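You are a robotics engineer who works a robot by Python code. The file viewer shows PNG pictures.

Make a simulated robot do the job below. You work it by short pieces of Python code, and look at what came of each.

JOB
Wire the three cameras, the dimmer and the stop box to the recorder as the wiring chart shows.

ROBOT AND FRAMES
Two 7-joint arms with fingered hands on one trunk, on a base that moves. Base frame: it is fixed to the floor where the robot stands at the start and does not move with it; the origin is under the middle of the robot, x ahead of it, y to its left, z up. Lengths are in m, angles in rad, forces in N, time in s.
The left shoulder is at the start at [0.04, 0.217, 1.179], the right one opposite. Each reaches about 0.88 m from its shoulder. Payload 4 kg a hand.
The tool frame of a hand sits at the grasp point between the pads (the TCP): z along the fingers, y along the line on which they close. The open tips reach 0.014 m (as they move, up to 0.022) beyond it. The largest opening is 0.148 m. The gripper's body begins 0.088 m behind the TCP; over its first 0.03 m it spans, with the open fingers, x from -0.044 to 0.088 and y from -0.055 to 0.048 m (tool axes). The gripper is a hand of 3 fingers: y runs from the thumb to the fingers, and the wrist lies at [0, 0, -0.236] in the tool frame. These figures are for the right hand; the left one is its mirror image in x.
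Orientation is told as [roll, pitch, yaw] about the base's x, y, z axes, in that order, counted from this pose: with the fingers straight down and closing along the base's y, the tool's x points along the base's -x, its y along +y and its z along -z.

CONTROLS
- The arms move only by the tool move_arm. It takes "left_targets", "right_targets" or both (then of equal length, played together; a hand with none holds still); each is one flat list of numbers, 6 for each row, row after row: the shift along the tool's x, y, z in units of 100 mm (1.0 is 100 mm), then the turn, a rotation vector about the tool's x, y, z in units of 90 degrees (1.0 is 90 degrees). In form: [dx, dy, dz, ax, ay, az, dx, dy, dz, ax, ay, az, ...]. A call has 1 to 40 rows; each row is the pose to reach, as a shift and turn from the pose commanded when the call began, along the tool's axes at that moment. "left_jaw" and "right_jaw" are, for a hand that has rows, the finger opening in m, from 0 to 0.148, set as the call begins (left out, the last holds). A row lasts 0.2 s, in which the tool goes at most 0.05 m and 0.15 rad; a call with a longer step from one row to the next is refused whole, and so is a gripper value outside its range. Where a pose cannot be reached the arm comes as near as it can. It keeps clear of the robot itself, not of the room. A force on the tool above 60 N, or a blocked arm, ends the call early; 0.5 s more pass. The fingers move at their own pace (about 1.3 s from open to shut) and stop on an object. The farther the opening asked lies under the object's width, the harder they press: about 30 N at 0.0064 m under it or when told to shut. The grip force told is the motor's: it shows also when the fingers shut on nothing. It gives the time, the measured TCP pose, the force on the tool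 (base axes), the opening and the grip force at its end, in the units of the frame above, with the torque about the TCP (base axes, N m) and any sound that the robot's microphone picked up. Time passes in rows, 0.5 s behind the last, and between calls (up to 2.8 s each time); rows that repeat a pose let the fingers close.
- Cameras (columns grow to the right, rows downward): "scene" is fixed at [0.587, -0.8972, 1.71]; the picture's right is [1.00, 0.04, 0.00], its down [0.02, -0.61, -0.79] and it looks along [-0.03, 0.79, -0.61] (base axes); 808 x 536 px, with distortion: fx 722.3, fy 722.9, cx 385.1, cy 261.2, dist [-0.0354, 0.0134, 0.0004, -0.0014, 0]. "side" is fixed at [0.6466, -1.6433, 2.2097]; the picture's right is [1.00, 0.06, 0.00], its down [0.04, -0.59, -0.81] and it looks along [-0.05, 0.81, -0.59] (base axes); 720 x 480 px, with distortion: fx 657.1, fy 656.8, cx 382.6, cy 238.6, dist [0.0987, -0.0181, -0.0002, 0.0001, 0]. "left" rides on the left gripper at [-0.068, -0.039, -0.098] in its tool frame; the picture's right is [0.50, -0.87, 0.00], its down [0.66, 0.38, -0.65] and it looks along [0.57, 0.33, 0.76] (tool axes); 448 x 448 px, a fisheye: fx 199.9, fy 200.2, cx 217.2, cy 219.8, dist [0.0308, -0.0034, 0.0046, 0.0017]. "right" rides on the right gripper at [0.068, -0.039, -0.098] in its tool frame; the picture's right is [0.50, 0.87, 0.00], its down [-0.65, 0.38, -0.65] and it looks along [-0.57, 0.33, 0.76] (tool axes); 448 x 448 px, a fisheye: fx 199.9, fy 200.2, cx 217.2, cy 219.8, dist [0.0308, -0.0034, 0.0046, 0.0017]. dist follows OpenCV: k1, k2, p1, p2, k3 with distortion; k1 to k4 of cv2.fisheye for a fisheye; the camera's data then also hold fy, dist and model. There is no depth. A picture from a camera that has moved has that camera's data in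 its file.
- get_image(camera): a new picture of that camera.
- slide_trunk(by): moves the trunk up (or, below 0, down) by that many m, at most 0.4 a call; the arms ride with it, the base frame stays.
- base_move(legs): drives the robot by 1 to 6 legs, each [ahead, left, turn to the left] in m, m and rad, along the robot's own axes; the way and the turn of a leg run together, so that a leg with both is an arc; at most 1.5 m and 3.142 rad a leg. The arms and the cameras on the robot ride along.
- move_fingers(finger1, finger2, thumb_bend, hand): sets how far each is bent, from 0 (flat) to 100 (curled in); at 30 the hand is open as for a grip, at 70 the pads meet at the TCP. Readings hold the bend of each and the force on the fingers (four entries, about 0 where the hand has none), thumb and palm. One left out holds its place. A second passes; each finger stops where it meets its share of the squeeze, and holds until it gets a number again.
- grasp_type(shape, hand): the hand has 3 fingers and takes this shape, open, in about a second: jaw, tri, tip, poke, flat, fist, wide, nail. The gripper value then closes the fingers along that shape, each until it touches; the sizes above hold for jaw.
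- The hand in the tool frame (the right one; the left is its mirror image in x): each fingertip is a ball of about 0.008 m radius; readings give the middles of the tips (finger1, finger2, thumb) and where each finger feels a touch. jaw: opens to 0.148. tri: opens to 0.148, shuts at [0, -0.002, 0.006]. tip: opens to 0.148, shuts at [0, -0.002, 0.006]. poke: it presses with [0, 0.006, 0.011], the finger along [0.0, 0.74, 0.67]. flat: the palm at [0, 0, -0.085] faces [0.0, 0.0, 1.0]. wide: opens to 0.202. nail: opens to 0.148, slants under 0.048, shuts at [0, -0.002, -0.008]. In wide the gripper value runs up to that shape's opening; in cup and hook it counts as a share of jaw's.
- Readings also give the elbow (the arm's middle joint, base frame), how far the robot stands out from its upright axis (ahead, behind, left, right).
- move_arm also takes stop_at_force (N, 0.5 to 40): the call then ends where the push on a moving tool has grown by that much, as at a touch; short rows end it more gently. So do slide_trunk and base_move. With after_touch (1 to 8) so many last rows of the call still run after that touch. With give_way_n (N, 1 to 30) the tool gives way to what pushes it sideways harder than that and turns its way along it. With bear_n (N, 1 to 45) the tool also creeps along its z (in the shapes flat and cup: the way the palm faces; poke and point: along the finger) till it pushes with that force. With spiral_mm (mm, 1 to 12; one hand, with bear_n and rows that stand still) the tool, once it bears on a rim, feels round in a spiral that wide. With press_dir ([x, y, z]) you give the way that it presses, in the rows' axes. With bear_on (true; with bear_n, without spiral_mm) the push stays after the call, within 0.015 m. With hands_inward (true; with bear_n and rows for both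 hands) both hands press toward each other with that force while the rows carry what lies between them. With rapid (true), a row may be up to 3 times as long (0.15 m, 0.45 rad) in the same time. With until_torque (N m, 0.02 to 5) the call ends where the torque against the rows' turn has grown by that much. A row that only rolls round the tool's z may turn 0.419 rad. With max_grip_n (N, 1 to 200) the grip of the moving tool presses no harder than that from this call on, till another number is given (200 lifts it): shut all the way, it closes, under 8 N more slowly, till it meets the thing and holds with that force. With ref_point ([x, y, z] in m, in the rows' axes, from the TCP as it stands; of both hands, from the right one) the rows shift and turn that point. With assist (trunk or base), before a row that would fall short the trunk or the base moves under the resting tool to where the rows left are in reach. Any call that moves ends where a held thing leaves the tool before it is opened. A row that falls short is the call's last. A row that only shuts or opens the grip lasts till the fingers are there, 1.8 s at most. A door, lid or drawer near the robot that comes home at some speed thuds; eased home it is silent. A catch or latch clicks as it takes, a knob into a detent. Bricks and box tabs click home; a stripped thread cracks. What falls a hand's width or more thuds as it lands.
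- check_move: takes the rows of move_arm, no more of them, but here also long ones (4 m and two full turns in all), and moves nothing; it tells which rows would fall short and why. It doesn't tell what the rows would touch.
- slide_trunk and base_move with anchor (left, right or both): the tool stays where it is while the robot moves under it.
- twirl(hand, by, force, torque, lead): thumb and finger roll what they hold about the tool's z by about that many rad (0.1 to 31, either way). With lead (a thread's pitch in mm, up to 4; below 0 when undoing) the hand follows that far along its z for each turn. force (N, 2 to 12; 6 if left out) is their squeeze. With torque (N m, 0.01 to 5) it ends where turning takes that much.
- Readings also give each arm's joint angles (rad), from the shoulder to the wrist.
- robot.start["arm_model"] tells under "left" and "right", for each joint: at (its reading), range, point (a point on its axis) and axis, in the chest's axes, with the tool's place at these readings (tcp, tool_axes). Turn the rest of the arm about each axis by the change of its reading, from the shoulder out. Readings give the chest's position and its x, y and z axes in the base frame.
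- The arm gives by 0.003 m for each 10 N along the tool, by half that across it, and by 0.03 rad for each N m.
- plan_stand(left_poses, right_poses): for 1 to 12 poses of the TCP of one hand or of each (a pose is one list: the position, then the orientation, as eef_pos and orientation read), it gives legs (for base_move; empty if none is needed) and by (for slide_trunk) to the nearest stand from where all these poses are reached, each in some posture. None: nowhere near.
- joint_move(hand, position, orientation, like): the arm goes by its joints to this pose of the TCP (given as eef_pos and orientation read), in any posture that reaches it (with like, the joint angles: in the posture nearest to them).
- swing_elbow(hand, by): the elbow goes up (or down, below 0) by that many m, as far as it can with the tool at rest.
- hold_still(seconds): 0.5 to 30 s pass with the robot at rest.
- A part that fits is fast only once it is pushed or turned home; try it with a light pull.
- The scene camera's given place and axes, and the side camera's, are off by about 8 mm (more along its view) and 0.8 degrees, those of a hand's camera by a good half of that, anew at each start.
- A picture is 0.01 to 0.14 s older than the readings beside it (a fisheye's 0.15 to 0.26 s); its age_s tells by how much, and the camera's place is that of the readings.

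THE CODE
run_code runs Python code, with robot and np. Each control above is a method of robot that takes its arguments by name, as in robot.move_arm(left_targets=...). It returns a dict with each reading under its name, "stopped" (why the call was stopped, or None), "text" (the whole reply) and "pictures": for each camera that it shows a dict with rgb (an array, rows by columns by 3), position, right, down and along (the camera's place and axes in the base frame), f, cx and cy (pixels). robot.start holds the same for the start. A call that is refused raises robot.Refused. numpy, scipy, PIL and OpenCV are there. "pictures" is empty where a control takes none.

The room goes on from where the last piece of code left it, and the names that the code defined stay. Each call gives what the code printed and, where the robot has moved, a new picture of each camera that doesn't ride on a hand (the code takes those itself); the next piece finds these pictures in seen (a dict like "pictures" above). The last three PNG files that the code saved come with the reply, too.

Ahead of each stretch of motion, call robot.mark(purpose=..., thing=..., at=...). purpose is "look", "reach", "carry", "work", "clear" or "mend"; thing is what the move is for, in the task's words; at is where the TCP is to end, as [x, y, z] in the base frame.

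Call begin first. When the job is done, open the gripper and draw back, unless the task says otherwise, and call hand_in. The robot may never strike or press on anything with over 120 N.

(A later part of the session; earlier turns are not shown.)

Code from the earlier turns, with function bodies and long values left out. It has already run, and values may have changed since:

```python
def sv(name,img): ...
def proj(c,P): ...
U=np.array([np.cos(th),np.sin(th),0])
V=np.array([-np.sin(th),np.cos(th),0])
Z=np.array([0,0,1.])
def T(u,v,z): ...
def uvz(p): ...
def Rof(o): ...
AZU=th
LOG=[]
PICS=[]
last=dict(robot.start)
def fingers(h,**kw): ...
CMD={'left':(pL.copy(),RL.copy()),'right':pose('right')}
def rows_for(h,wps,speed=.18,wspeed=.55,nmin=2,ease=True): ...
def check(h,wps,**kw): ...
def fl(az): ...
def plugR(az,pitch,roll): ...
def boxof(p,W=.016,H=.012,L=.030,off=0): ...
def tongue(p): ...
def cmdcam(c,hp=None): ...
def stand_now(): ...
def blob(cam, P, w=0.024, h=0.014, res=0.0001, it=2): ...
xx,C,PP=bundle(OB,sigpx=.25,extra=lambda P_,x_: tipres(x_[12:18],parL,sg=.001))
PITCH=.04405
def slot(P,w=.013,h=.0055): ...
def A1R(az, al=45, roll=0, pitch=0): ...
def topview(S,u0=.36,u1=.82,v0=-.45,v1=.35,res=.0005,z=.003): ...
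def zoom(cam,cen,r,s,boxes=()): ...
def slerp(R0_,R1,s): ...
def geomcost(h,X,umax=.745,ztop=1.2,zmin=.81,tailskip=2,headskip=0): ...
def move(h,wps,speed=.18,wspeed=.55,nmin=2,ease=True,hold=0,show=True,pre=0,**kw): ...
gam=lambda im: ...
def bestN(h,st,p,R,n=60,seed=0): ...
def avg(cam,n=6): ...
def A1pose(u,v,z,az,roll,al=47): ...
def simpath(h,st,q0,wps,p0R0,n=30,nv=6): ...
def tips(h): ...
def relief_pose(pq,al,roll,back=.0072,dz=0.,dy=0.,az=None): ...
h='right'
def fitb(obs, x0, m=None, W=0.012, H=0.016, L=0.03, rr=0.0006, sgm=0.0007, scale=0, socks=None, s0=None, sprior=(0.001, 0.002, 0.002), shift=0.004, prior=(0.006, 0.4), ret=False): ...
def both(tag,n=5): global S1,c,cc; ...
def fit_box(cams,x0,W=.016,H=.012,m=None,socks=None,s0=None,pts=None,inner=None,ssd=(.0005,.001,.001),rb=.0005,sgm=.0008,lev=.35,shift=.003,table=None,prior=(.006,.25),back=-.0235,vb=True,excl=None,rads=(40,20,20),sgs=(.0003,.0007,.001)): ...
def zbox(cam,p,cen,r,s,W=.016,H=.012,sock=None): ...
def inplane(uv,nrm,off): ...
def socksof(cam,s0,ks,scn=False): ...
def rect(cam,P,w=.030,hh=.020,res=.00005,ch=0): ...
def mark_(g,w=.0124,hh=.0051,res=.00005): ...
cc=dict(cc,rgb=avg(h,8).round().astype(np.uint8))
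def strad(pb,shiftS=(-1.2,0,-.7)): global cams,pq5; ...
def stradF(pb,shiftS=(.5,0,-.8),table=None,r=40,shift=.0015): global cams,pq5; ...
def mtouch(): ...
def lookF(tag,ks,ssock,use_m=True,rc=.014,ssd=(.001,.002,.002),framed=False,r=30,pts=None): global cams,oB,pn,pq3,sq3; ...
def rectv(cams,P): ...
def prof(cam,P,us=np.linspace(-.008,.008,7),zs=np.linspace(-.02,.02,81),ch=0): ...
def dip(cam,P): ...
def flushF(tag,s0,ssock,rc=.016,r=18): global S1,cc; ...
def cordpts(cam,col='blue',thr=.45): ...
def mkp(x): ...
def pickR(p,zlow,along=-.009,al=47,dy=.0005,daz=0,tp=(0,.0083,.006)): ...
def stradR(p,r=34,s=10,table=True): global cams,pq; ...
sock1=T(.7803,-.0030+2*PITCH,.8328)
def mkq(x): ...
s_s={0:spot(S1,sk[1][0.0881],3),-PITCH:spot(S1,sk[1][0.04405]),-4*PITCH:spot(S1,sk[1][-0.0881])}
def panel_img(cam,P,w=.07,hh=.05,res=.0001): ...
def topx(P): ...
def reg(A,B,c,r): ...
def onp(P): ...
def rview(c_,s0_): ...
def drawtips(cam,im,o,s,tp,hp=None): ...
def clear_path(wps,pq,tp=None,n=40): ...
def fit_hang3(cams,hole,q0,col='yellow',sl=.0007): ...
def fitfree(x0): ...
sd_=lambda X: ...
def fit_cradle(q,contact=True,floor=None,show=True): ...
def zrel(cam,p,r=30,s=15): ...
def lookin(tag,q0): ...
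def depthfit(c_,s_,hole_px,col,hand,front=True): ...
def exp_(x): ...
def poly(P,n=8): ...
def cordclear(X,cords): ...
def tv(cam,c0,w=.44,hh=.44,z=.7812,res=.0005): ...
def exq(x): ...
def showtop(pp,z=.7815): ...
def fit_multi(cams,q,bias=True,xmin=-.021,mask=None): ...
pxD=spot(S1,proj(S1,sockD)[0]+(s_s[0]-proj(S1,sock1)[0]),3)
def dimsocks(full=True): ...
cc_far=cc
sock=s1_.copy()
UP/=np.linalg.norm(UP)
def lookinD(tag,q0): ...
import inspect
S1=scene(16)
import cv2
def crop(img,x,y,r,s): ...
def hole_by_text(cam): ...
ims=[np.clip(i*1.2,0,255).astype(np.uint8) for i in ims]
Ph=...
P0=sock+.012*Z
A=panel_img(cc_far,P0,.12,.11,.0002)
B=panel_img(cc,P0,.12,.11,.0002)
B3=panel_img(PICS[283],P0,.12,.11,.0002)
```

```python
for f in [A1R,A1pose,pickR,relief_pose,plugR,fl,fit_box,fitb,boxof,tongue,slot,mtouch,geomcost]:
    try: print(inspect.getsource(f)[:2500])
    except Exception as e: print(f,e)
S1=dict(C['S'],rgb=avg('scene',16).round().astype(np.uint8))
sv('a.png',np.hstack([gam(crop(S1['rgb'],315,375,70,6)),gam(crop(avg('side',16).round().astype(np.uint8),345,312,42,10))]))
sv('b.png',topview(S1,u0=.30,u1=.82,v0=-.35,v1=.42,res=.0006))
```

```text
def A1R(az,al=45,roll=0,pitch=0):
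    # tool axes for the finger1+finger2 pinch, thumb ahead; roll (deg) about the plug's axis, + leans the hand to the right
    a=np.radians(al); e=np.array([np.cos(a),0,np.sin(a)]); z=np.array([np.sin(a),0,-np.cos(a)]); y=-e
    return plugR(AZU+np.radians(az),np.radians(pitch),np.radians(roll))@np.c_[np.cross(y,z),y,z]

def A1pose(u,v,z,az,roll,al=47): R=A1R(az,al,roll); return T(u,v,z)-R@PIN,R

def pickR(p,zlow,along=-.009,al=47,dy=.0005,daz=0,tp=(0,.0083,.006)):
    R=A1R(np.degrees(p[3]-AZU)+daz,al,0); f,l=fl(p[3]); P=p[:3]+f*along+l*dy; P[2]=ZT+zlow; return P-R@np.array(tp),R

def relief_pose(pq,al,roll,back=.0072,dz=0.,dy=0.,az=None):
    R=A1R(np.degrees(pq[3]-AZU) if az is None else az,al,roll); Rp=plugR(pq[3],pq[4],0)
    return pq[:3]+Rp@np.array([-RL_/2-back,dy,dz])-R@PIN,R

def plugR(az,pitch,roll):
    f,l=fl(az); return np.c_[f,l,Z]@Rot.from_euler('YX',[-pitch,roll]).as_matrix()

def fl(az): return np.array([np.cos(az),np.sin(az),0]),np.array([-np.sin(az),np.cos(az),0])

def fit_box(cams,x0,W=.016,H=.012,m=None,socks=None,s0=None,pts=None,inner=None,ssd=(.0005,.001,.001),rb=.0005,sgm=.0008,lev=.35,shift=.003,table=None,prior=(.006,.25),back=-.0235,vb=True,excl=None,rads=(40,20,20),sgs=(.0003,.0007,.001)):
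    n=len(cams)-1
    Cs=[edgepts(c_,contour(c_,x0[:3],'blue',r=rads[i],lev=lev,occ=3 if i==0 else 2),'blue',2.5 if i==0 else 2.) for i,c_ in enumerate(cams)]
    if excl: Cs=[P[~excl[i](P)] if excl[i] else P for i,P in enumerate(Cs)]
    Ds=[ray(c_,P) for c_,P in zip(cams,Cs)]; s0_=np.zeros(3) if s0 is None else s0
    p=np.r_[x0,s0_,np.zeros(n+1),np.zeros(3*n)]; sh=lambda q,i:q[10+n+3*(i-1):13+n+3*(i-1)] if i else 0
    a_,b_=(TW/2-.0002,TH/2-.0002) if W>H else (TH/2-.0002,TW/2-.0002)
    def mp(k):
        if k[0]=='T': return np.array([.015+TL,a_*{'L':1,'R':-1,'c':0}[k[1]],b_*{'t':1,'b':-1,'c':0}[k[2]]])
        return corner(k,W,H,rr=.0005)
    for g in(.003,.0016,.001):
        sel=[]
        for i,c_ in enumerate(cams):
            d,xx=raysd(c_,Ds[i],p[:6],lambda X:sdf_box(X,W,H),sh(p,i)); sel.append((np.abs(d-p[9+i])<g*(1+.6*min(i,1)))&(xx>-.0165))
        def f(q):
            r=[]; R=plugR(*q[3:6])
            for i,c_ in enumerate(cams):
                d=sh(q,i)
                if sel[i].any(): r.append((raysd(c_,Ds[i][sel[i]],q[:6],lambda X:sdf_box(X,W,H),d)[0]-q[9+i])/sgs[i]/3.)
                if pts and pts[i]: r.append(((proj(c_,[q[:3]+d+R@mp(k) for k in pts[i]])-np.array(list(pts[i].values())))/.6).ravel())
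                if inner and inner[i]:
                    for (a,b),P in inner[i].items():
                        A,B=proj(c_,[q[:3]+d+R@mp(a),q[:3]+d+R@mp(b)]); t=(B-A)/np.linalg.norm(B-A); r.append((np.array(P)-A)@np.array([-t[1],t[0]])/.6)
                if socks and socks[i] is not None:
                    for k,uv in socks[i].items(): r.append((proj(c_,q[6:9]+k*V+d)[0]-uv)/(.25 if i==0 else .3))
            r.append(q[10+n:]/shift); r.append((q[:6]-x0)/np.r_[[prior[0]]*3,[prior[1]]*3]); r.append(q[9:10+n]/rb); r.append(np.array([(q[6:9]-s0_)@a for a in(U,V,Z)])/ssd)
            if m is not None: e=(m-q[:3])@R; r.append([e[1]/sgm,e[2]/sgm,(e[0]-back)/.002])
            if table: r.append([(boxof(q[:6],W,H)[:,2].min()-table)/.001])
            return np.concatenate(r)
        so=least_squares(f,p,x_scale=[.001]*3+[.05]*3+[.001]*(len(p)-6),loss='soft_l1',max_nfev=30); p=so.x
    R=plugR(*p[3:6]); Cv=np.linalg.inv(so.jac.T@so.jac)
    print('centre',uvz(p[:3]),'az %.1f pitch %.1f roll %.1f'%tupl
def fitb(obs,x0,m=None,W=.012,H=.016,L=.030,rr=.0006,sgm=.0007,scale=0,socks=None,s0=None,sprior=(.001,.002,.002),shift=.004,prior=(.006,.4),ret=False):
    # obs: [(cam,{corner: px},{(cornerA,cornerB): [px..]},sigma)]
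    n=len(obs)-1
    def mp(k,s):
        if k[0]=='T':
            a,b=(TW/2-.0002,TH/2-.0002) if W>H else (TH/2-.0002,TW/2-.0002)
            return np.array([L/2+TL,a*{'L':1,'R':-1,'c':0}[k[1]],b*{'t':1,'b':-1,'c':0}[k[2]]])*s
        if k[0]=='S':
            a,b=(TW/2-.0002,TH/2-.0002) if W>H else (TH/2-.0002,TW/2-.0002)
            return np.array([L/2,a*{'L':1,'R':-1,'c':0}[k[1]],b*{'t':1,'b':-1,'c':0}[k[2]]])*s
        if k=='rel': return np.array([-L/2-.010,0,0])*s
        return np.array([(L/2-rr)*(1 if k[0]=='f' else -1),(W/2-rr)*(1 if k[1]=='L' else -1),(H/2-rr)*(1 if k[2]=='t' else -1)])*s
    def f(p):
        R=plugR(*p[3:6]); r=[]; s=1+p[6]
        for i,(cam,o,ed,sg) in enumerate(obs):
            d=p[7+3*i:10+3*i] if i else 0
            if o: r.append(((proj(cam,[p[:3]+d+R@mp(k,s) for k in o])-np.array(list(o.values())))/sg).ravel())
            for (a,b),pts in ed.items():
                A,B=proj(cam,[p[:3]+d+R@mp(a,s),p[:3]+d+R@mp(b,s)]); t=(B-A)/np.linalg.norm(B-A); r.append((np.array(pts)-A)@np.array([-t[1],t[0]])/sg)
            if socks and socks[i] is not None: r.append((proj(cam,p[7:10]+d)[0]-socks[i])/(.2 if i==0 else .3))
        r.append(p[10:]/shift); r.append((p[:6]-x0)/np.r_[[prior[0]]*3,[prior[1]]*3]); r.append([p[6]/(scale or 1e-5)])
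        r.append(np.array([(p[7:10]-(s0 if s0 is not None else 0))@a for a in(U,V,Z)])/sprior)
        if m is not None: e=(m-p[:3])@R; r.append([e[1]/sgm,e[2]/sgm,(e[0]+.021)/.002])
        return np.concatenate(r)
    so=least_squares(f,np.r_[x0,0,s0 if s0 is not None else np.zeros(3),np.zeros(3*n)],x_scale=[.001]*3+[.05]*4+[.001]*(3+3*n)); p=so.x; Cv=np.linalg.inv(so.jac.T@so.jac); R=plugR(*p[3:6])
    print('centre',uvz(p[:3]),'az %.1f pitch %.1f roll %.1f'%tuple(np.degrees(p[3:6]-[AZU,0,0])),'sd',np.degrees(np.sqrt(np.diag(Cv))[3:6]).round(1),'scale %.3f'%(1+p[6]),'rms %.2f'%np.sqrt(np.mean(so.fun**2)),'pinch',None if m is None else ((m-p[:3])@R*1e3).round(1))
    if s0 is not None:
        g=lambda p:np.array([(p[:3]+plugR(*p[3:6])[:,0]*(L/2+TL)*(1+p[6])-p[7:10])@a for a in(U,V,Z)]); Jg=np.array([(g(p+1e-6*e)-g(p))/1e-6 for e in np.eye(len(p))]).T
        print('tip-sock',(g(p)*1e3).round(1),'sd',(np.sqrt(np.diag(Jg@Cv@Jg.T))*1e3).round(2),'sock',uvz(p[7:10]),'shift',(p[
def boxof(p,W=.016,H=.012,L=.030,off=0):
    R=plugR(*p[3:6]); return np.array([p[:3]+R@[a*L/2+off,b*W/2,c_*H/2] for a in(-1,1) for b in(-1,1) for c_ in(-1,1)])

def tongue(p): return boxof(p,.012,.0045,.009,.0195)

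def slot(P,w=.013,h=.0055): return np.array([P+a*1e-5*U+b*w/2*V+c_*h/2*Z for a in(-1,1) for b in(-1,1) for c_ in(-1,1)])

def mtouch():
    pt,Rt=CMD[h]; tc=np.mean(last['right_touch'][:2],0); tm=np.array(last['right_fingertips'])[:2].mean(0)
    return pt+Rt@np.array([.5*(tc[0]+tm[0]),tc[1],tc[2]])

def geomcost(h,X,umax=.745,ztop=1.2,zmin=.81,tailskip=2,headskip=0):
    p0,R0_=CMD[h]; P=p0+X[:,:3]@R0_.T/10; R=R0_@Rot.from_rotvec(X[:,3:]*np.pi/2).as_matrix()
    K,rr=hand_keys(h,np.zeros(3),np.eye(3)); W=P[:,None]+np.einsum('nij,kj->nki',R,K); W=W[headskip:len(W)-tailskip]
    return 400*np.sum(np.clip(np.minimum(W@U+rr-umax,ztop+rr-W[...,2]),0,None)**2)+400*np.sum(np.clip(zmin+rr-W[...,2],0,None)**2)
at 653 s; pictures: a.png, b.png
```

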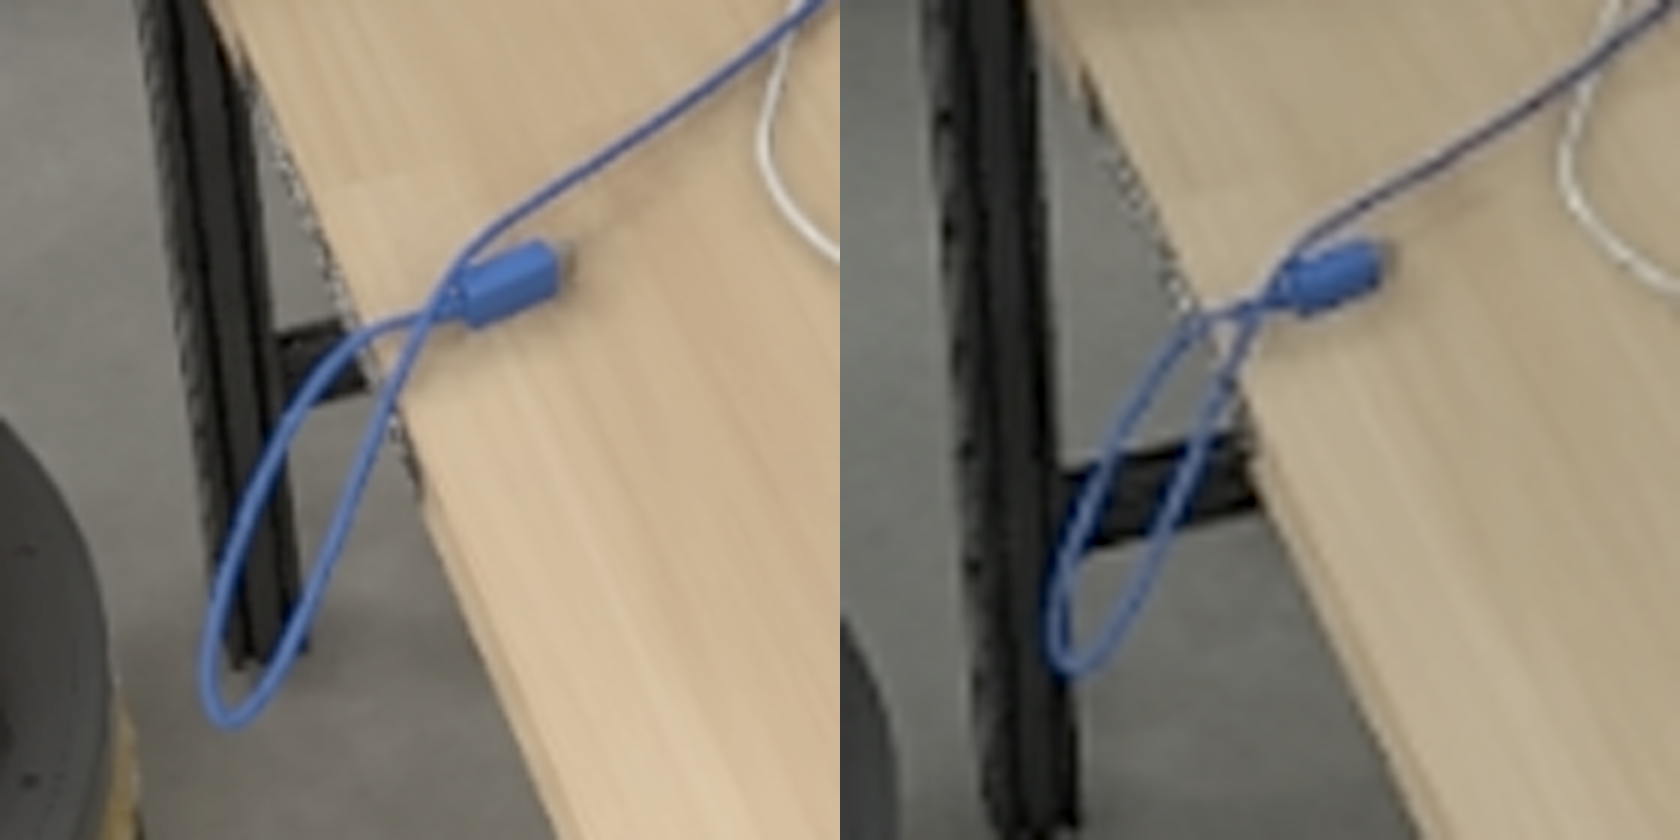

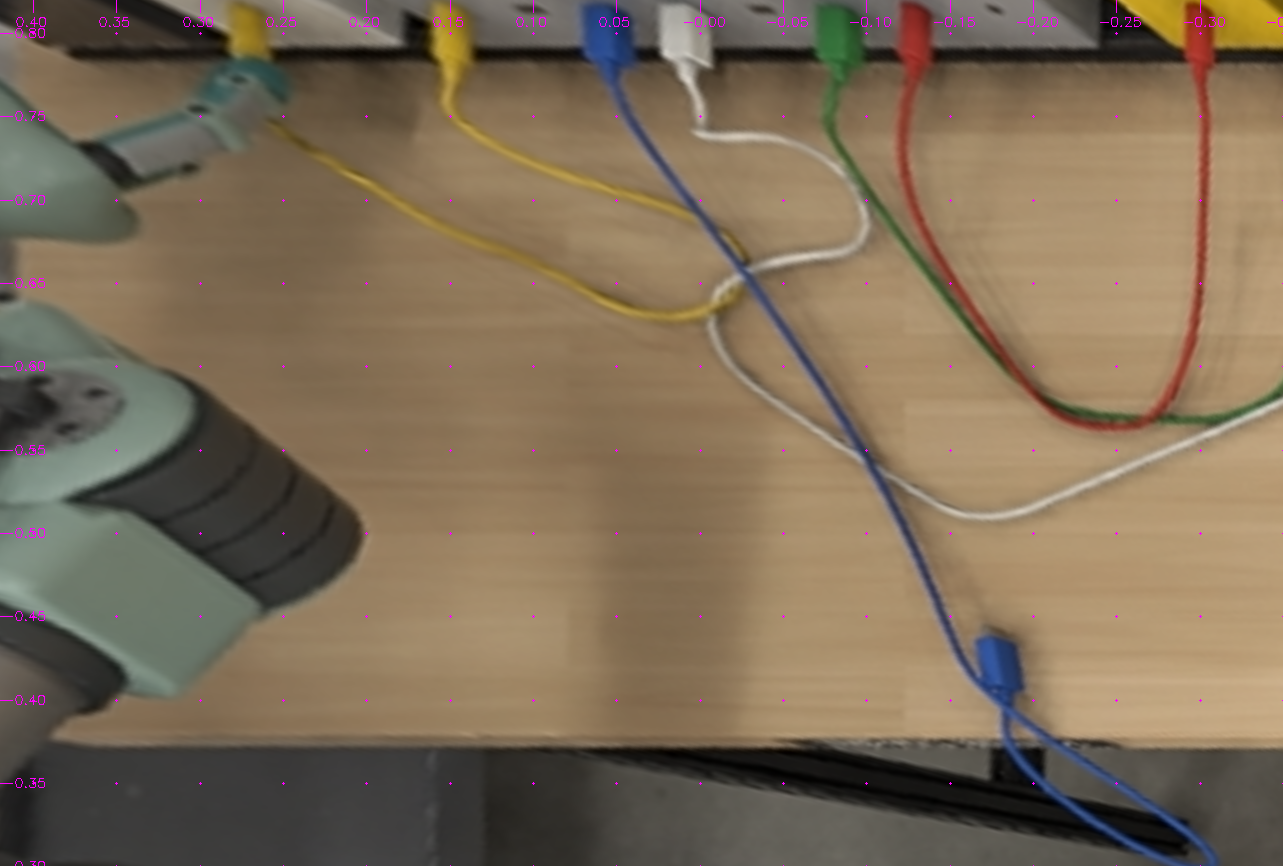

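```python
print([k for k in LOG[-1].keys()])
import re
def tm_(r,hh):
    p=np.array(r[hh+'_eef_pos']); R=Rof(r[hh+'_orientation']); t=np.array(r[hh+'_fingertips']); return p+R@t[:2].mean(0),np.linalg.norm(t[0]-t[1]),R
for i,r in enumerate(LOG):
    for hh in('right','left'):
        try: m,sep,R=tm_(r,hh)
        except Exception as e: continue
        u=uvz(m)
        if u[0]>.715 and u[2]<.86:
            F=r.get(hh+'_mean force') or r[hh+'_contact_force']
            print(i,hh[0],(u*1e3).round(1),'sep %.1f'%(sep*1e3),'F',uvz(F).round(1),'ff',r[hh+'_finger forces'][:2],'al %.0f'%np.degrees(np.arccos(-R[2,2])))
```

```text
l 52
64 l [739.7 -49.3 835.4] sep 15.9 F [ 3.1 -0.2  0.9] ff [11.8, 13.0] al 54
65 l [737.6 -48.4 829.7] sep 38.3 F [ 0.8 -0.4 -0.4] ff [0.1, 0.0] al 53
85 l [ 729.2 -138.1  834.6] sep 17.0 F [ 0.   0.2 -0.4] ff [5.3, 6.1] al 90
86 l [ 732.9 -136.   834.8] sep 17.3 F [-3.6 -0.4 -0.6] ff [5.7, 7.0] al 90
87 l [ 737.9 -136.2  834.7] sep 17.2 F [-10.3   0.   -1. ] ff [7.8, 8.8] al 90
88 l [ 743.1 -136.5  833.7] sep 17.5 F [-20.9  -1.2   1.1] ff [14.4, 12.8] al 90
89 l [ 739.8 -136.3  835.5] sep 17.6 F [ 4.  -1.1 -1.2] ff [3.9, 5.3] al 90
90 l [ 735.8 -130.8  835.6] sep 38.3 F [-0.2  0.3  0. ] ff [0.0, 0.1] al 90
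118 l [ 728.  -456.4  835.3] sep 15.4 F [-0.1 -0.3 -0.7] ff [12.1, 13.7] al 89
119 l [ 732.6 -458.6  832.4] sep 15.9 F [-2.8  0.  -0.2] ff [11.8, 12.1] al 89
120 l [ 731.4 -456.9  834.4] sep 15.9 F [-0.   0.4 -0.4] ff [11.7, 12.3] al 89
121 l [ 732.9 -457.5  834.8] sep 16.9 F [-1.6  0.5  0.2] ff [12.1, 13.0] al 89
122 l [ 737.8 -457.8  834.8] sep 15.7 F [-10.7   2.1   0.3] ff [11.8, 13.1] al 89
123 l [ 744.4 -458.2  835.4] sep 15.5 F [-20.6   4.8  -0. ] ff [16.9, 20.1] al 89
124 l [ 738.5 -457.6  835.3] sep 9.9 F [ 3.9  0.5 -1.5] ff [0.1, 7.7] al 89
136 l [ 727.  -580.7  835.5] sep 16.5 F [-0.3  0.3 -0.6] ff [5.8, 6.6] al 62
137 l [ 733.1 -580.1  834.6] sep 17.0 F [-2.9  0.1 -0. ] ff [6.3, 7.2] al 62
138 l [ 736.7 -579.2  830. ] sep 18.8 F [-8.2  0.4 -0.9] ff [7.6, 5.7] al 61
139 l [ 738.2 -578.5  834.4] sep 18.8 F [-12.3   1.4  -1.5] ff [10.3, 5.7] al 61
140 l [ 743.  -579.8  835.6] sep 18.2 F [-18.7   2.5  -0.5] ff [12.9, 8.8] al 61
141 l [ 742.9 -580.2  834.3] sep 17.8 F [-22.8   3.3   0.8] ff [14.0, 11.8] al 61
142 l [ 738.7 -578.   836. ] sep 19.6 F [ 2.3 -0.4  0.5] ff [0.0, 0.6] al 62
162 l [ 715.5 -284.5  794.1] sep 19.2 F [0.  0.2 3.6] ff [8.0, 4.6] al 45
165 l [ 715.2 -307.5  789. ] sep 27.6 F [ 0.  -0.1  0. ] ff [0.3, 0.3] al 48
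166 l [ 717.4 -307.3  789.3] sep 22.8 F [-0.4  0.1  0.4] ff [6.1, 6.4] al 48
167 l [ 726.6 -339.6  838.7] sep 22.6 F [-0.1  0.  -0.4] ff [6.6, 6.5] al 54
168 l [ 741.3 -341.   836.4] sep 22.6 F [ 0.2  0.5 -0.3] ff [6.6, 6.5] al 55
169 l [ 748.  -338.6  837.1] sep 22.9 F [-3.7  0.3  0. ] ff [7.4, 7.1] al 55
170 l [ 755.  -338.7  837.9] sep 20.5 F [-4.9  0.7 -0.1] ff [7.4, 6.2] al 55
171 l [ 759.5 -334.8  842.2] sep 19.7 F [-3.2  0.7  1.2] ff [5.5, 5.1] al 55
172 l [ 757.8 -337.8  841.5] sep 31.9 F [-0.9  0.2  0.3] ff [0.1, 0.1] al 55
173 l [ 733.8 -344.6  827.3] sep 33.1 F [ 0.5 -0.1 -0.2] ff [0.1, 0.1] al 55
174 l [ 734.6 -343.3  827.2] sep 33.1 F [-0.1  1.  -0.3] ff [0.0, 0.0] al 55
175 l [ 737.2 -342.3  832.9] sep 17.6 F [-0.9  0.  -0. ] ff [6.4, 6.2] al 55
176 l [ 739.1 -344.2  832.5] sep 18.3 F [-9.9  0.3 -0.8] ff [8.8, 7.3] al 54
177 l [ 744.1 -339.9  833.6] sep 19.1 F [-16.2  -0.5  -0.1] ff [10.9, 10.9] al 54
178 l [ 745.6 -340.2  835.2] sep 18.8 F [-22.7   2.3   1.5] ff [14.3, 11.1] al 54
179 l [ 740.3 -341.9  832.9] sep 19.2 F [ 1.6  0.  -0.2] ff [1.4, 1.5] al 55
180 l [ 735.1 -344.   829.8] sep 39.3 F [ 0.1 -0.2 -0.1] ff [0.0, 0.0] al 55
187 r [ 725.1 -181.7  836.3] sep 22.7 F [ 0.3  0.2 -0.1] ff [5.9, 5.8] al 54
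188 r [ 742.9 -181.7  837.4] sep 22.7 F [ 0.1  0.3 -0.4] ff [5.9, 5.7] al 49
189 r [ 752.7 -181.4  838.9] sep 15.9 F [-0.1 -0.3  0.4] ff [0.0, 0.0] al 49
190 r [ 748.2 -180.   836. ] sep 25.4 F [ 0.  -0.2 -0.1] ff [0.0, 0.0] al 49
191 r [ 742.3 -174.6  802. ] sep 25.4 F [ 0.1 -0.   0.6] ff [0.0, 0.0] al 48
192 r [ 744.7 -174.9  789.4] sep 25.8 F [ 0.1 -0.3  1.5] ff [0.9, 1.8] al 48
193 r [ 745.  -175.3  790. ] sep 25.9 F [-0.2 -1.4  0.3] ff [0.4, 0.9] al 48
194 r [ 746.7 -175.1  789.3] sep 24.6 F [-0.4 -0.2  1.3] ff [6.7, 5.8] al 48
195 r [ 731.  -177.8  837.2] sep 24.6 F [ 0.   0.  -0.3] ff [5.5, 5.8] al 49
196 r [ 744.1 -178.6  836.5] sep 24.6 F [-0.1  0.2 -0.2] ff [5.4, 5.7] al 48
197 r [ 746.3 -180.1  836.7] sep 24.6 F [ 0.4 -0.1 -0. ] ff [5.3, 5.7] al 48
198 r [ 748.4 -178.9  838.4] sep 21.6 F [-3.7 -0.6  0. ] ff [6.2, 5.8] al 48
199 r [ 753.1 -174.9  841.6] sep 14.8 F [-1.8 -0.1  0.1] ff [0.0, 0.1] al 48
200 r [ 749.7 -178.1  838.8] sep 36.6 F [ 0.2 -0.2 -0. ] ff [0.1, 0.1] al 48
201 r [ 740.8 -181.9  808. ] sep 36.6 F [-0.   0.1 -0. ] ff [0.0, 0.1] al 65
202 r [ 737.6 -185.3  812.5] sep 36.6 F [-0.1  0.3 -0.2] ff [0.0, 0.0] al 66
203 r [ 738.8 -183.5  817.3] sep 17.8 F [-0.6 -0.1  0.1] ff [5.4, 5.3] al 66
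204 r [ 736.6 -178.8  833.9] sep 18.4 F [-2.9  0.  -0.7] ff [7.6, 6.7] al 47
205 r [ 739.2 -177.9  832. ] sep 18.3 F [-11.   -0.1  -0. ] ff [9.7, 7.9] al 47
206 r [ 745.3 -181.2  833.3] sep 17.2 F [-22.3  -0.    0.2] ff [11.3, 12.3] al 46
207 r [ 738.4 -179.6  830. ] sep 12.4 F [ 0.2 -0.2 -1.4] ff [2.1, 1.3] al 47
208 r [ 737.  -178.   825.2] sep 37.3 F [-0.  -0.1 -0.3] ff [0.1, 0.1] al 47
220 r [726.8  -0.1 838.8] sep 16.6 F [ 0.2 -0.1  0.1] ff [5.2, 4.6] al 90
221 r [733.   -1.7 839. ] sep 15.5 F [-2.2 -0.2  0.1] ff [5.7, 4.8] al 90
222 r [735.6  -0.9 833.3] sep 15.2 F [-8.1 -1.3 -0.8] ff [7.3, 8.6] al 90
223 r [732.3   2.4 832.6] sep 14.4 F [-0.8  0.1 -0.3] ff [4.0, 3.7] al 90
238 r [716.8  -6.6 836.5] sep 16.9 F [-0.   0.1 -0. ] ff [5.8, 5.6] al 52
239 r [730.   -2.2 834.7] sep 16.9 F [-0.4 -0.3 -0.4] ff [5.8, 5.7] al 52
240 r [732.2  -5.  836.4] sep 17.5 F [-1.8 -0.3 -0.2] ff [5.8, 5.2] al 52
241 r [734.2  -4.3 835.2] sep 18.0 F [-2.6 -0.4 -0.1] ff [7.5, 5.8] al 52
242 r [735.6  -5.4 835. ] sep 18.1 F [-8.5 -0.2 -0.3] ff [9.0, 8.4] al 52
243 r [743.   -5.4 835. ] sep 19.2 F [-20.   -0.8   1.7] ff [12.6, 10.0] al 51
244 r [737.5  -4.2 833.4] sep 17.9 F [ 1.5 -0.1  1.1] ff [1.5, 1.3] al 52
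245 r [734.6  -2.9 831.2] sep 31.9 F [ 0.4 -0.2  0.4] ff [0.0, 0.1] al 52
270 r [734.1  84.8 837.4] sep 23.6 F [ 0.2 -0.1 -0.6] ff [4.8, 4.9] al 58
271 r [746.9  85.5 837.3] sep 23.9 F [0.  0.1 0.3] ff [4.8, 4.9] al 57
272 r [748.5  83.9 839.8] sep 23.2 F [-1.8 -0.4  0.1] ff [5.3, 5.1] al 57
273 r [750.1  86.2 838.9] sep 20.2 F [-1.5 -0.3 -0.1] ff [4.2, 3.7] al 57
274 r [746.2  87.5 833.7] sep 35.2 F [-0.5  0.1  0.2] ff [0.1, 0.0] al 57
275 r [741.3  74.2 803.8] sep 36.9 F [0.3 0.3 0.1] ff [0.1, 0.0] al 65
276 r [743.8  75.1 811.7] sep 12.0 F [-0.  -0.1 -0.4] ff [0.0, 0.1] al 65
277 r [742.6  75.2 806.8] sep 25.4 F [ 0.  -0.1 -0.4] ff [0.2, 0.0] al 65
278 r [743.4  75.  808.8] sep 18.7 F [-0.3 -0.1 -0.4] ff [0.0, 0.2] al 65
279 r [735.4  74.6 809. ] sep 20.8 F [ 0.1 -0.3 -0.3] ff [0.0, 0.1] al 65
280 r [722.3  71.2 792.8] sep 20.8 F [-0.1  0.  -0.4] ff [0.1, 0.1] al 50
281 r [719.9  71.2 792.4] sep 20.8 F [-0.1 -0.  -0. ] ff [0.1, 0.1] al 50
282 r [719.9  71.5 792.2] sep 20.6 F [0.2 0.1 0.4] ff [0.0, 0.1] al 50
283 r [722.3  71.6 793.4] sep 16.6 F [-0.  -0.1 -0.2] ff [5.7, 4.3] al 50
284 r [721.   81.2 833.3] sep 15.3 F [-0.1 -0.3 -0.1] ff [6.0, 4.8] al 65
285 r [729.5  83.2 834.3] sep 15.3 F [ 0.1 -0.1 -0. ] ff [5.8, 4.7] al 69
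286 r [733.3  82.3 832.9] sep 16.1 F [-3.4  0.1 -0.2] ff [6.2, 4.6] al 69
287 r [735.8  82.9 833.4] sep 16.5 F [-7.4 -0.2  0.2] ff [6.7, 4.3] al 55
288 r [735.6  82.  834.8] sep 16.3 F [-3.2  0.5 -0.5] ff [6.1, 4.2] al 55
289 r [735.1  82.8 831.5] sep 27.1 F [-0.9  0.1 -0.2] ff [0.0, 0.0] al 55
290 r [737.1  82.2 833.5] sep 26.8 F [-0.5  0.3  0. ] ff [0.0, 0.0] al 55
291 r [739.7  83.6 835.2] sep 19.5 F [-1.7  0.   0. ] ff [4.9, 6.2] al 55
292 r [741.2  87.7 833.3] sep 17.7 F [-12.1   0.9  -0. ] ff [8.7, 10.7] al 53
293 r [757.2  82.7 833.9] sep 24.1 F [-9.2  1.2 -1.7] ff [2.7, 5.5] al 53
294 r [751.9  82.6 832.3] sep 25.4 F [ 2.3  0.8 -1.3] ff [2.7, 4.0] al 53
295 r [747.7  80.4 832.6] sep 35.5 F [ 0.4  0.2 -0.3] ff [0.0, 0.1] al 53
318 r [718.8 198.5 833. ] sep 17.3 F [ 0.6  0.  -0.2] ff [6.6, 6.3] al 59
319 r [729.2 200.2 835.7] sep 17.3 F [-0.2 -0.1 -0.2] ff [6.6, 6.2] al 59
320 r [734.1 199.8 834.4] sep 17.9 F [-3.5 -0.1  0.4] ff [7.6, 6.7] al 59
321 r [738.6 197.8 835.3] sep 17.8 F [-9.4 -0.2 -0.1] ff [7.9, 7.5] al 52
322 r [745.4 200.7 836.7] sep 17.5 F [-17.5   0.2   1.6] ff [11.6, 9.4] al 52
323 r [738.9 199.7 835.9] sep 19.2 F [2.7 0.1 0.8] ff [2.1, 1.4] al 53
at 653 s; pictures: none, as the robot has not moved
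```

```python
Sx=dict(S1,position=S1['position']-np.array([.5,0,-.8])/1000)
pb=np.r_[T(.42,-.178,.7855),AZU+np.radians(10),0,0]
pb1,_,cm=fit_box([Sx],pb,prior=(.008,.1),rads=(20,),sgs=(.0007,),table=.7795)
sv('a.png',zbox(cm[0],pb1,pb1[:3],24,16))
st=stand_now(); q0=np.array(last[h+'_joints']) if h+'_joints' in last else None
print([k for k in last if k.startswith('right')])
pH,RH=pickR(pb1,.045,along=-.006,al=50)
print(uvz(pH),bestN(h,st,pH,RH))
```

```text
centre [ 0.4182 -0.1806  0.7855] az 10.9 pitch -0.0 roll 0.2 sd [3.7 4.1 5.4] bias [0.85] pts [59] rms 0.29 pinch None shift []
crop origin 304 327 scale 16 size 768 
['right_eef_pos', 'right_orientation', 'right_contact_force', 'right_torque', 'right_grip_width', 'right_gripper_force', 'right_shape', 'right_bend', 'right_finger forces', 'right_fingertips', 'right_joint angles', 'right_elbow', 'right_mean force', "right joints allow a turn about the tool's z of", 'right_touch']
[ 0.413  -0.1811  0.8339] {1: (0.24, [-0.16, 1.77, -1.0, 2.27, 2.1, 0.75, 2.08]), -1: (0.24, [-0.11, 1.77, -1.04, 2.27, -0.65, -0.74, -0.69])}
at 653 s; pictures: a.png
```

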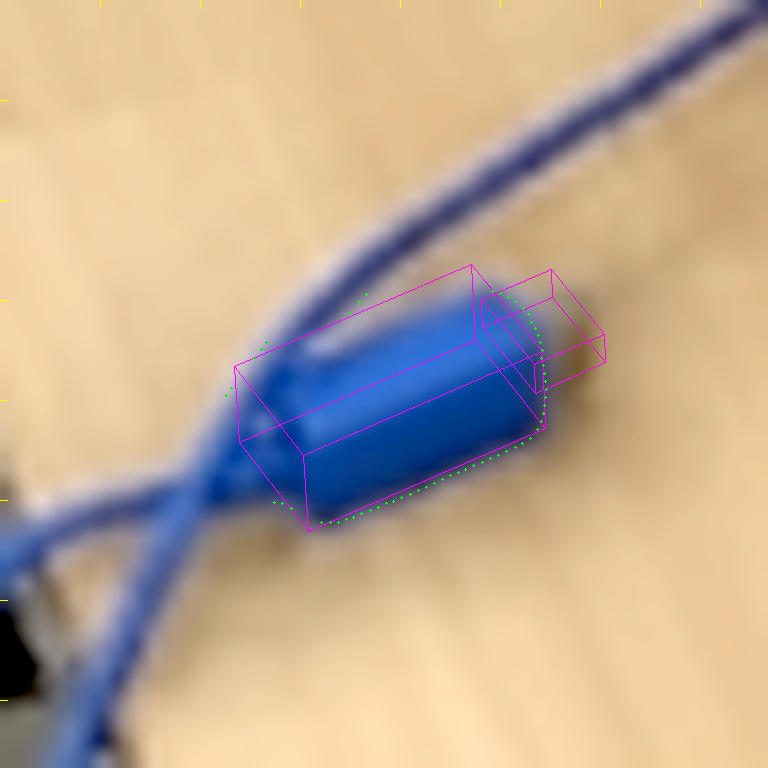

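```python
q0=np.array(last['right_joint angles']); p0,R0c=CMD[h]
pH,RH=pickR(pb1,.06,along=-.02,al=50)
w1=(p0+UP*.024-U*.014,R0c)
def mkw(s,dz,du=0): return (w1[0]+(pH-w1[0])*s+Z*dz+U*du,slerp(R0c,RH,s))
wps=[w1,mkw(.3,.02,-.0),mkw(.7,.03),(pH,RH)]
qe=simpath(h,st,q0,wps,CMD[h])
print(check(h,wps))
yl=poly([(.735,.2,.834),(.71,.19,.82),(.66,.10,.79),(.63,.0,.785)]); y2l=poly([(.74,.085,.834),(.71,.08,.815),(.69,.0,.785)]); bl=poly([(.74,-.003,.834),(.70,-.02,.82),(.6,-.08,.79),(.45,-.17,.80),(.40,-.2,.805),(.37,-.22,.79)])
print(cordclear(rows_for(h,wps),[yl,y2l,bl]).T)
```

```text
end [ 0.48  1.81 -1.58  2.34 -0.66 -0.64 -0.8 ] sign [-1 -1 -1 -1 -1 -1] step 0.29 min|q6| [0.64 0.59 0.49 0.86 0.8  0.54] margin [0.02 0.02 0.02 0.02 0.02 0.02] err 0.0313 T 3.6
right hand would fall short: row 10, 11, 12, 13 (row 10: joint 4 at its end (1 is at the shoulder); short by 0.011 m and 0.0 rad; another posture of the arm reaches the last pose; with assist the robot looks for a place from which the rows are in reach)
right fingertips at the last pose, as now bent (base frame): [[0.447, -0.014, 0.841], [0.437, 0.002, 0.841], [0.491, 0.028, 0.94]]
[[ 18.  29.  36.  47.  62.  78.  90. 104. 120. 141. 167. 194. 220. 245. 267. 284.]
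 [ 95. 102.  99.  86.  82.  98. 120. 144. 168. 192. 218. 245. 271. 296. 317. 334.]
 [177. 182. 174. 156. 136. 123. 117. 113. 106.  95.  81.  68.  55.  42.  32.  25.]
 [ 53.  63.  69.  72.  74.  76.  80.  83.  86.  86.  83.  77.  71.  64.  57.  51.]]
at 653 s; pictures: scene, side
```

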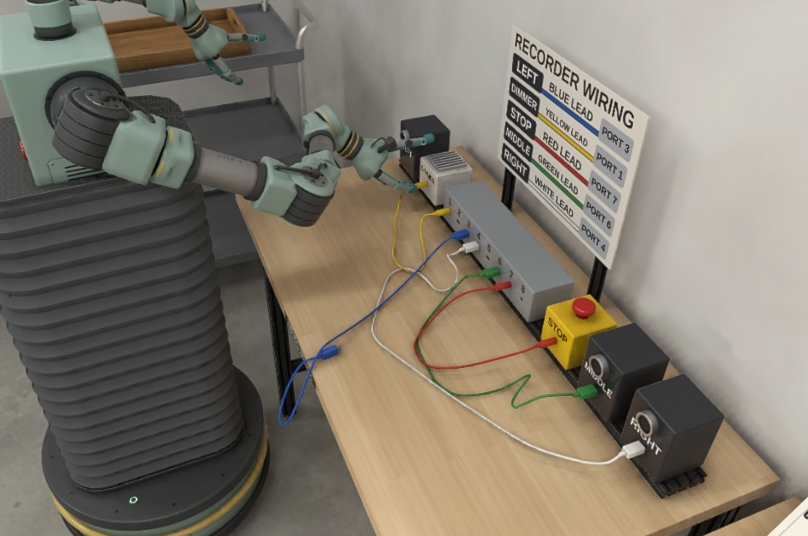

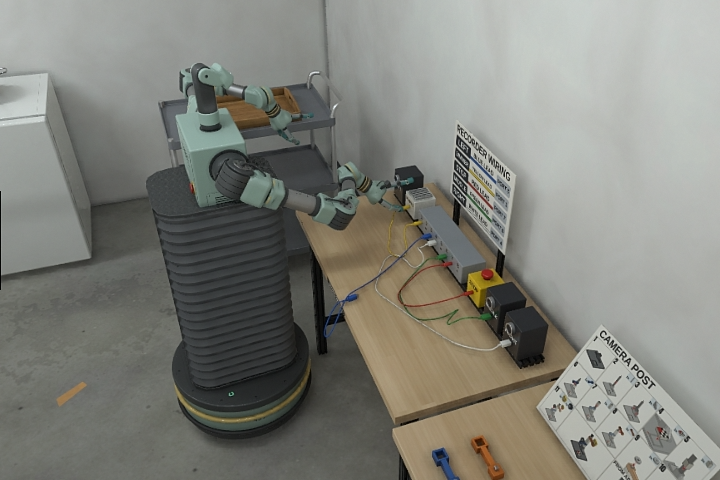

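```python
pH,RH=pickR(pb1,.055,along=-.008,al=49)
for mid in ([(.66,.06,.885),(.54,-.14,.875)],[(.66,.04,.88),(.53,-.16,.865)]):
    wps=[w1,(T(*mid[0]),slerp(R0c,RH,.35)),(T(*mid[1]),slerp(R0c,RH,.8)),(pH,RH)]
    qe=simpath(h,st,q0,wps,CMD[h]); print(check(h,wps)); print(cordclear(rows_for(h,wps),[yl,y2l,bl]).T)
```

```text
end [ 0.6   1.79 -1.63  2.32 -0.52 -0.59 -0.96] sign [-1 -1 -1 -1 -1 -1] step 0.15 min|q6| [0.58 0.59 0.49 0.66 0.64 0.54] margin [0.19 0.02 0.19 0.19 0.19 0.19] err 0.0058 T 3.8
every row is in reach
right fingertips at the last pose, as now bent (base frame): [[0.457, -0.007, 0.836], [0.446, 0.009, 0.836], [0.502, 0.036, 0.934]]
[[ 19.  25.  25.  37.  54.  70.  76.  81.  90. 113. 139. 163. 185. 210. 234. 255. 272.]
 [ 95.  99.  90.  71.  60.  63.  80.  98. 118. 146. 175. 201. 226. 254. 280. 303. 322.]
 [178. 179. 166. 142. 113.  90.  78.  73.  76.  77.  70.  61.  52.  45.  38.  30.  21.]
 [ 54.  60.  65.  70.  76.  80.  83.  86.  88.  87.  83.  77.  69.  63.  57.  51.  46.]]
  end [ 0.61  1.79 -1.64  2.32 -0.52 -0.59 -0.97] sign [-1 -1 -1 -1 -1 -1] step 0.18 min|q6| [0.58 0.59 0.49 0.65 0.63 0.54] margin [0.19 0.02 0.19 0.19 0.19 0.19] err 0.0065 T 3.8
every row is in reach
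right fingertips at the last pose, as now bent (base frame): [[0.457, -0.007, 0.836], [0.446, 0.009, 0.836], [0.502, 0.036, 0.934]]
[[ 19.  23.  21.  28.  44.  58.  67.  72.  76.  96. 124. 152. 175. 193. 214. 236. 256. 272.]
 [ 95.  98.  90.  73.  55.  53.  65.  81.  99. 125. 156. 187. 212. 234. 258. 282. 304. 322.]
 [177. 179. 168. 146. 118.  90.  71.  64.  65.  66.  67.  60.  52.  43.  37.  32.  28.  21.]
 [ 53.  59.  62.  66.  70.  74.  76.  78.  79.  80.  79.  75.  69.  61.  56.  52.  49.  46.]]
at 653 s; pictures: scene, side
```

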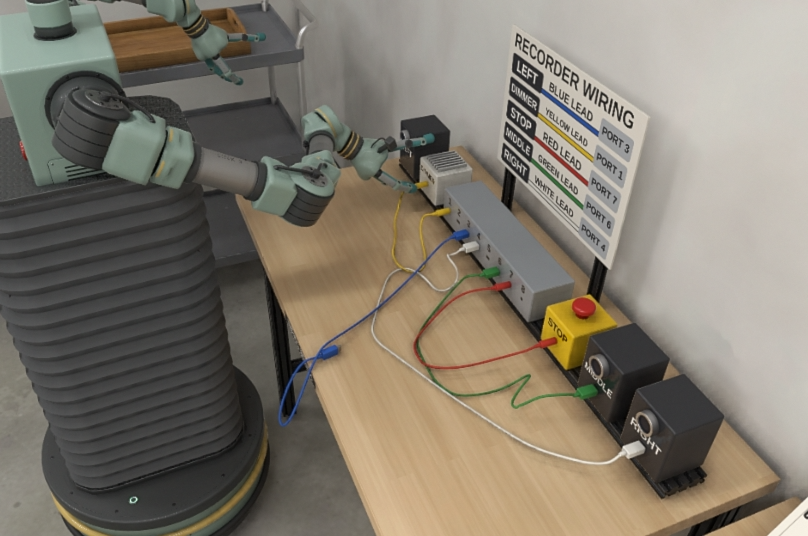

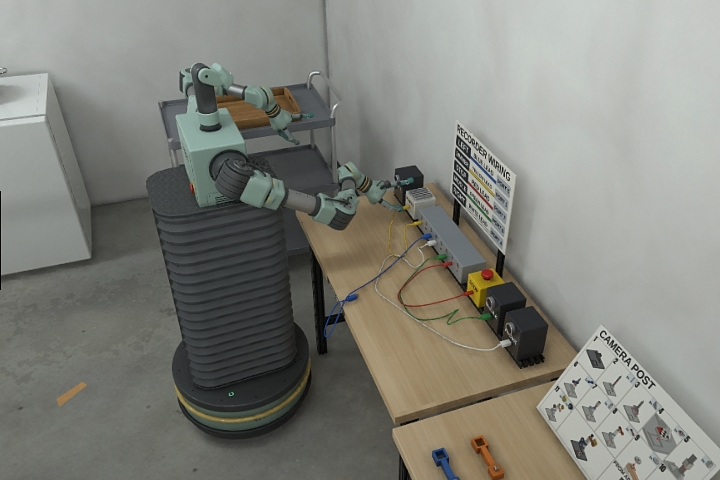

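```python
wps=[w1,(T(.66,.06,.885),slerp(R0c,RH,.35)),(T(.54,-.14,.875),slerp(R0c,RH,.8)),(pH,RH)]
robot.mark(purpose='clear',thing='yellow plug in the DIMMER socket',at=[float(x) for x in w1[0]])
fingers(h,finger1=63,finger2=63,thumb_bend=5)
print(uvz(last[h+'_contact_force']).round(1))
robot.mark(purpose='reach',thing='free plug of the blue lead',at=[float(x) for x in pH])
r=move(h,wps,speed=.16,hold=1); tips(h)
both('b1hover',8)
sv('a.png',np.hstack([gam(zoom(cc,pb1[:3],90,5,[boxof(pb1)])),gam(zoom(S1,pb1[:3],45,10,[boxof(pb1)]))]))
sv('b.png',cv2.resize(gam(cc['rgb']),None,fx=2,fy=2))
```

```text
bend [63.0, 64.0, 19.0] rho [0.0201 0.0193 0.1159] z [ 0.0057  0.0059 -0.0172] ff [0.0, 0.1, 0.0, 0.1, 0.0, 0.1] sep 34.0 touch None
[ 0.9 -0.5 -0.2]
t 658.1 right uvz [ 0.4117 -0.1799  0.8444] F [ 0.1 -0.1  0.5] w 0.1139 gf 0.1 q [ 0.58  1.78 -1.6   2.33 -0.48 -0.61 -0.98]
  rows 19 err mm [0.5 1.6 0.5] rot [-0.004  0.    -0.001]
bend [63.0, 63.0, 19.0] rho [0.0201 0.0209 0.1159] z [ 0.0057  0.0068 -0.0172] ff [0.0, 0.1, 0.1, 0.0, 0.1, 0.0] sep 36.0 touch None
crop origin 167 112 scale 5 size 900 
crop origin 283 306 scale 10 size 900
at 658 s; pictures: scene, side, a.png, b.png
```

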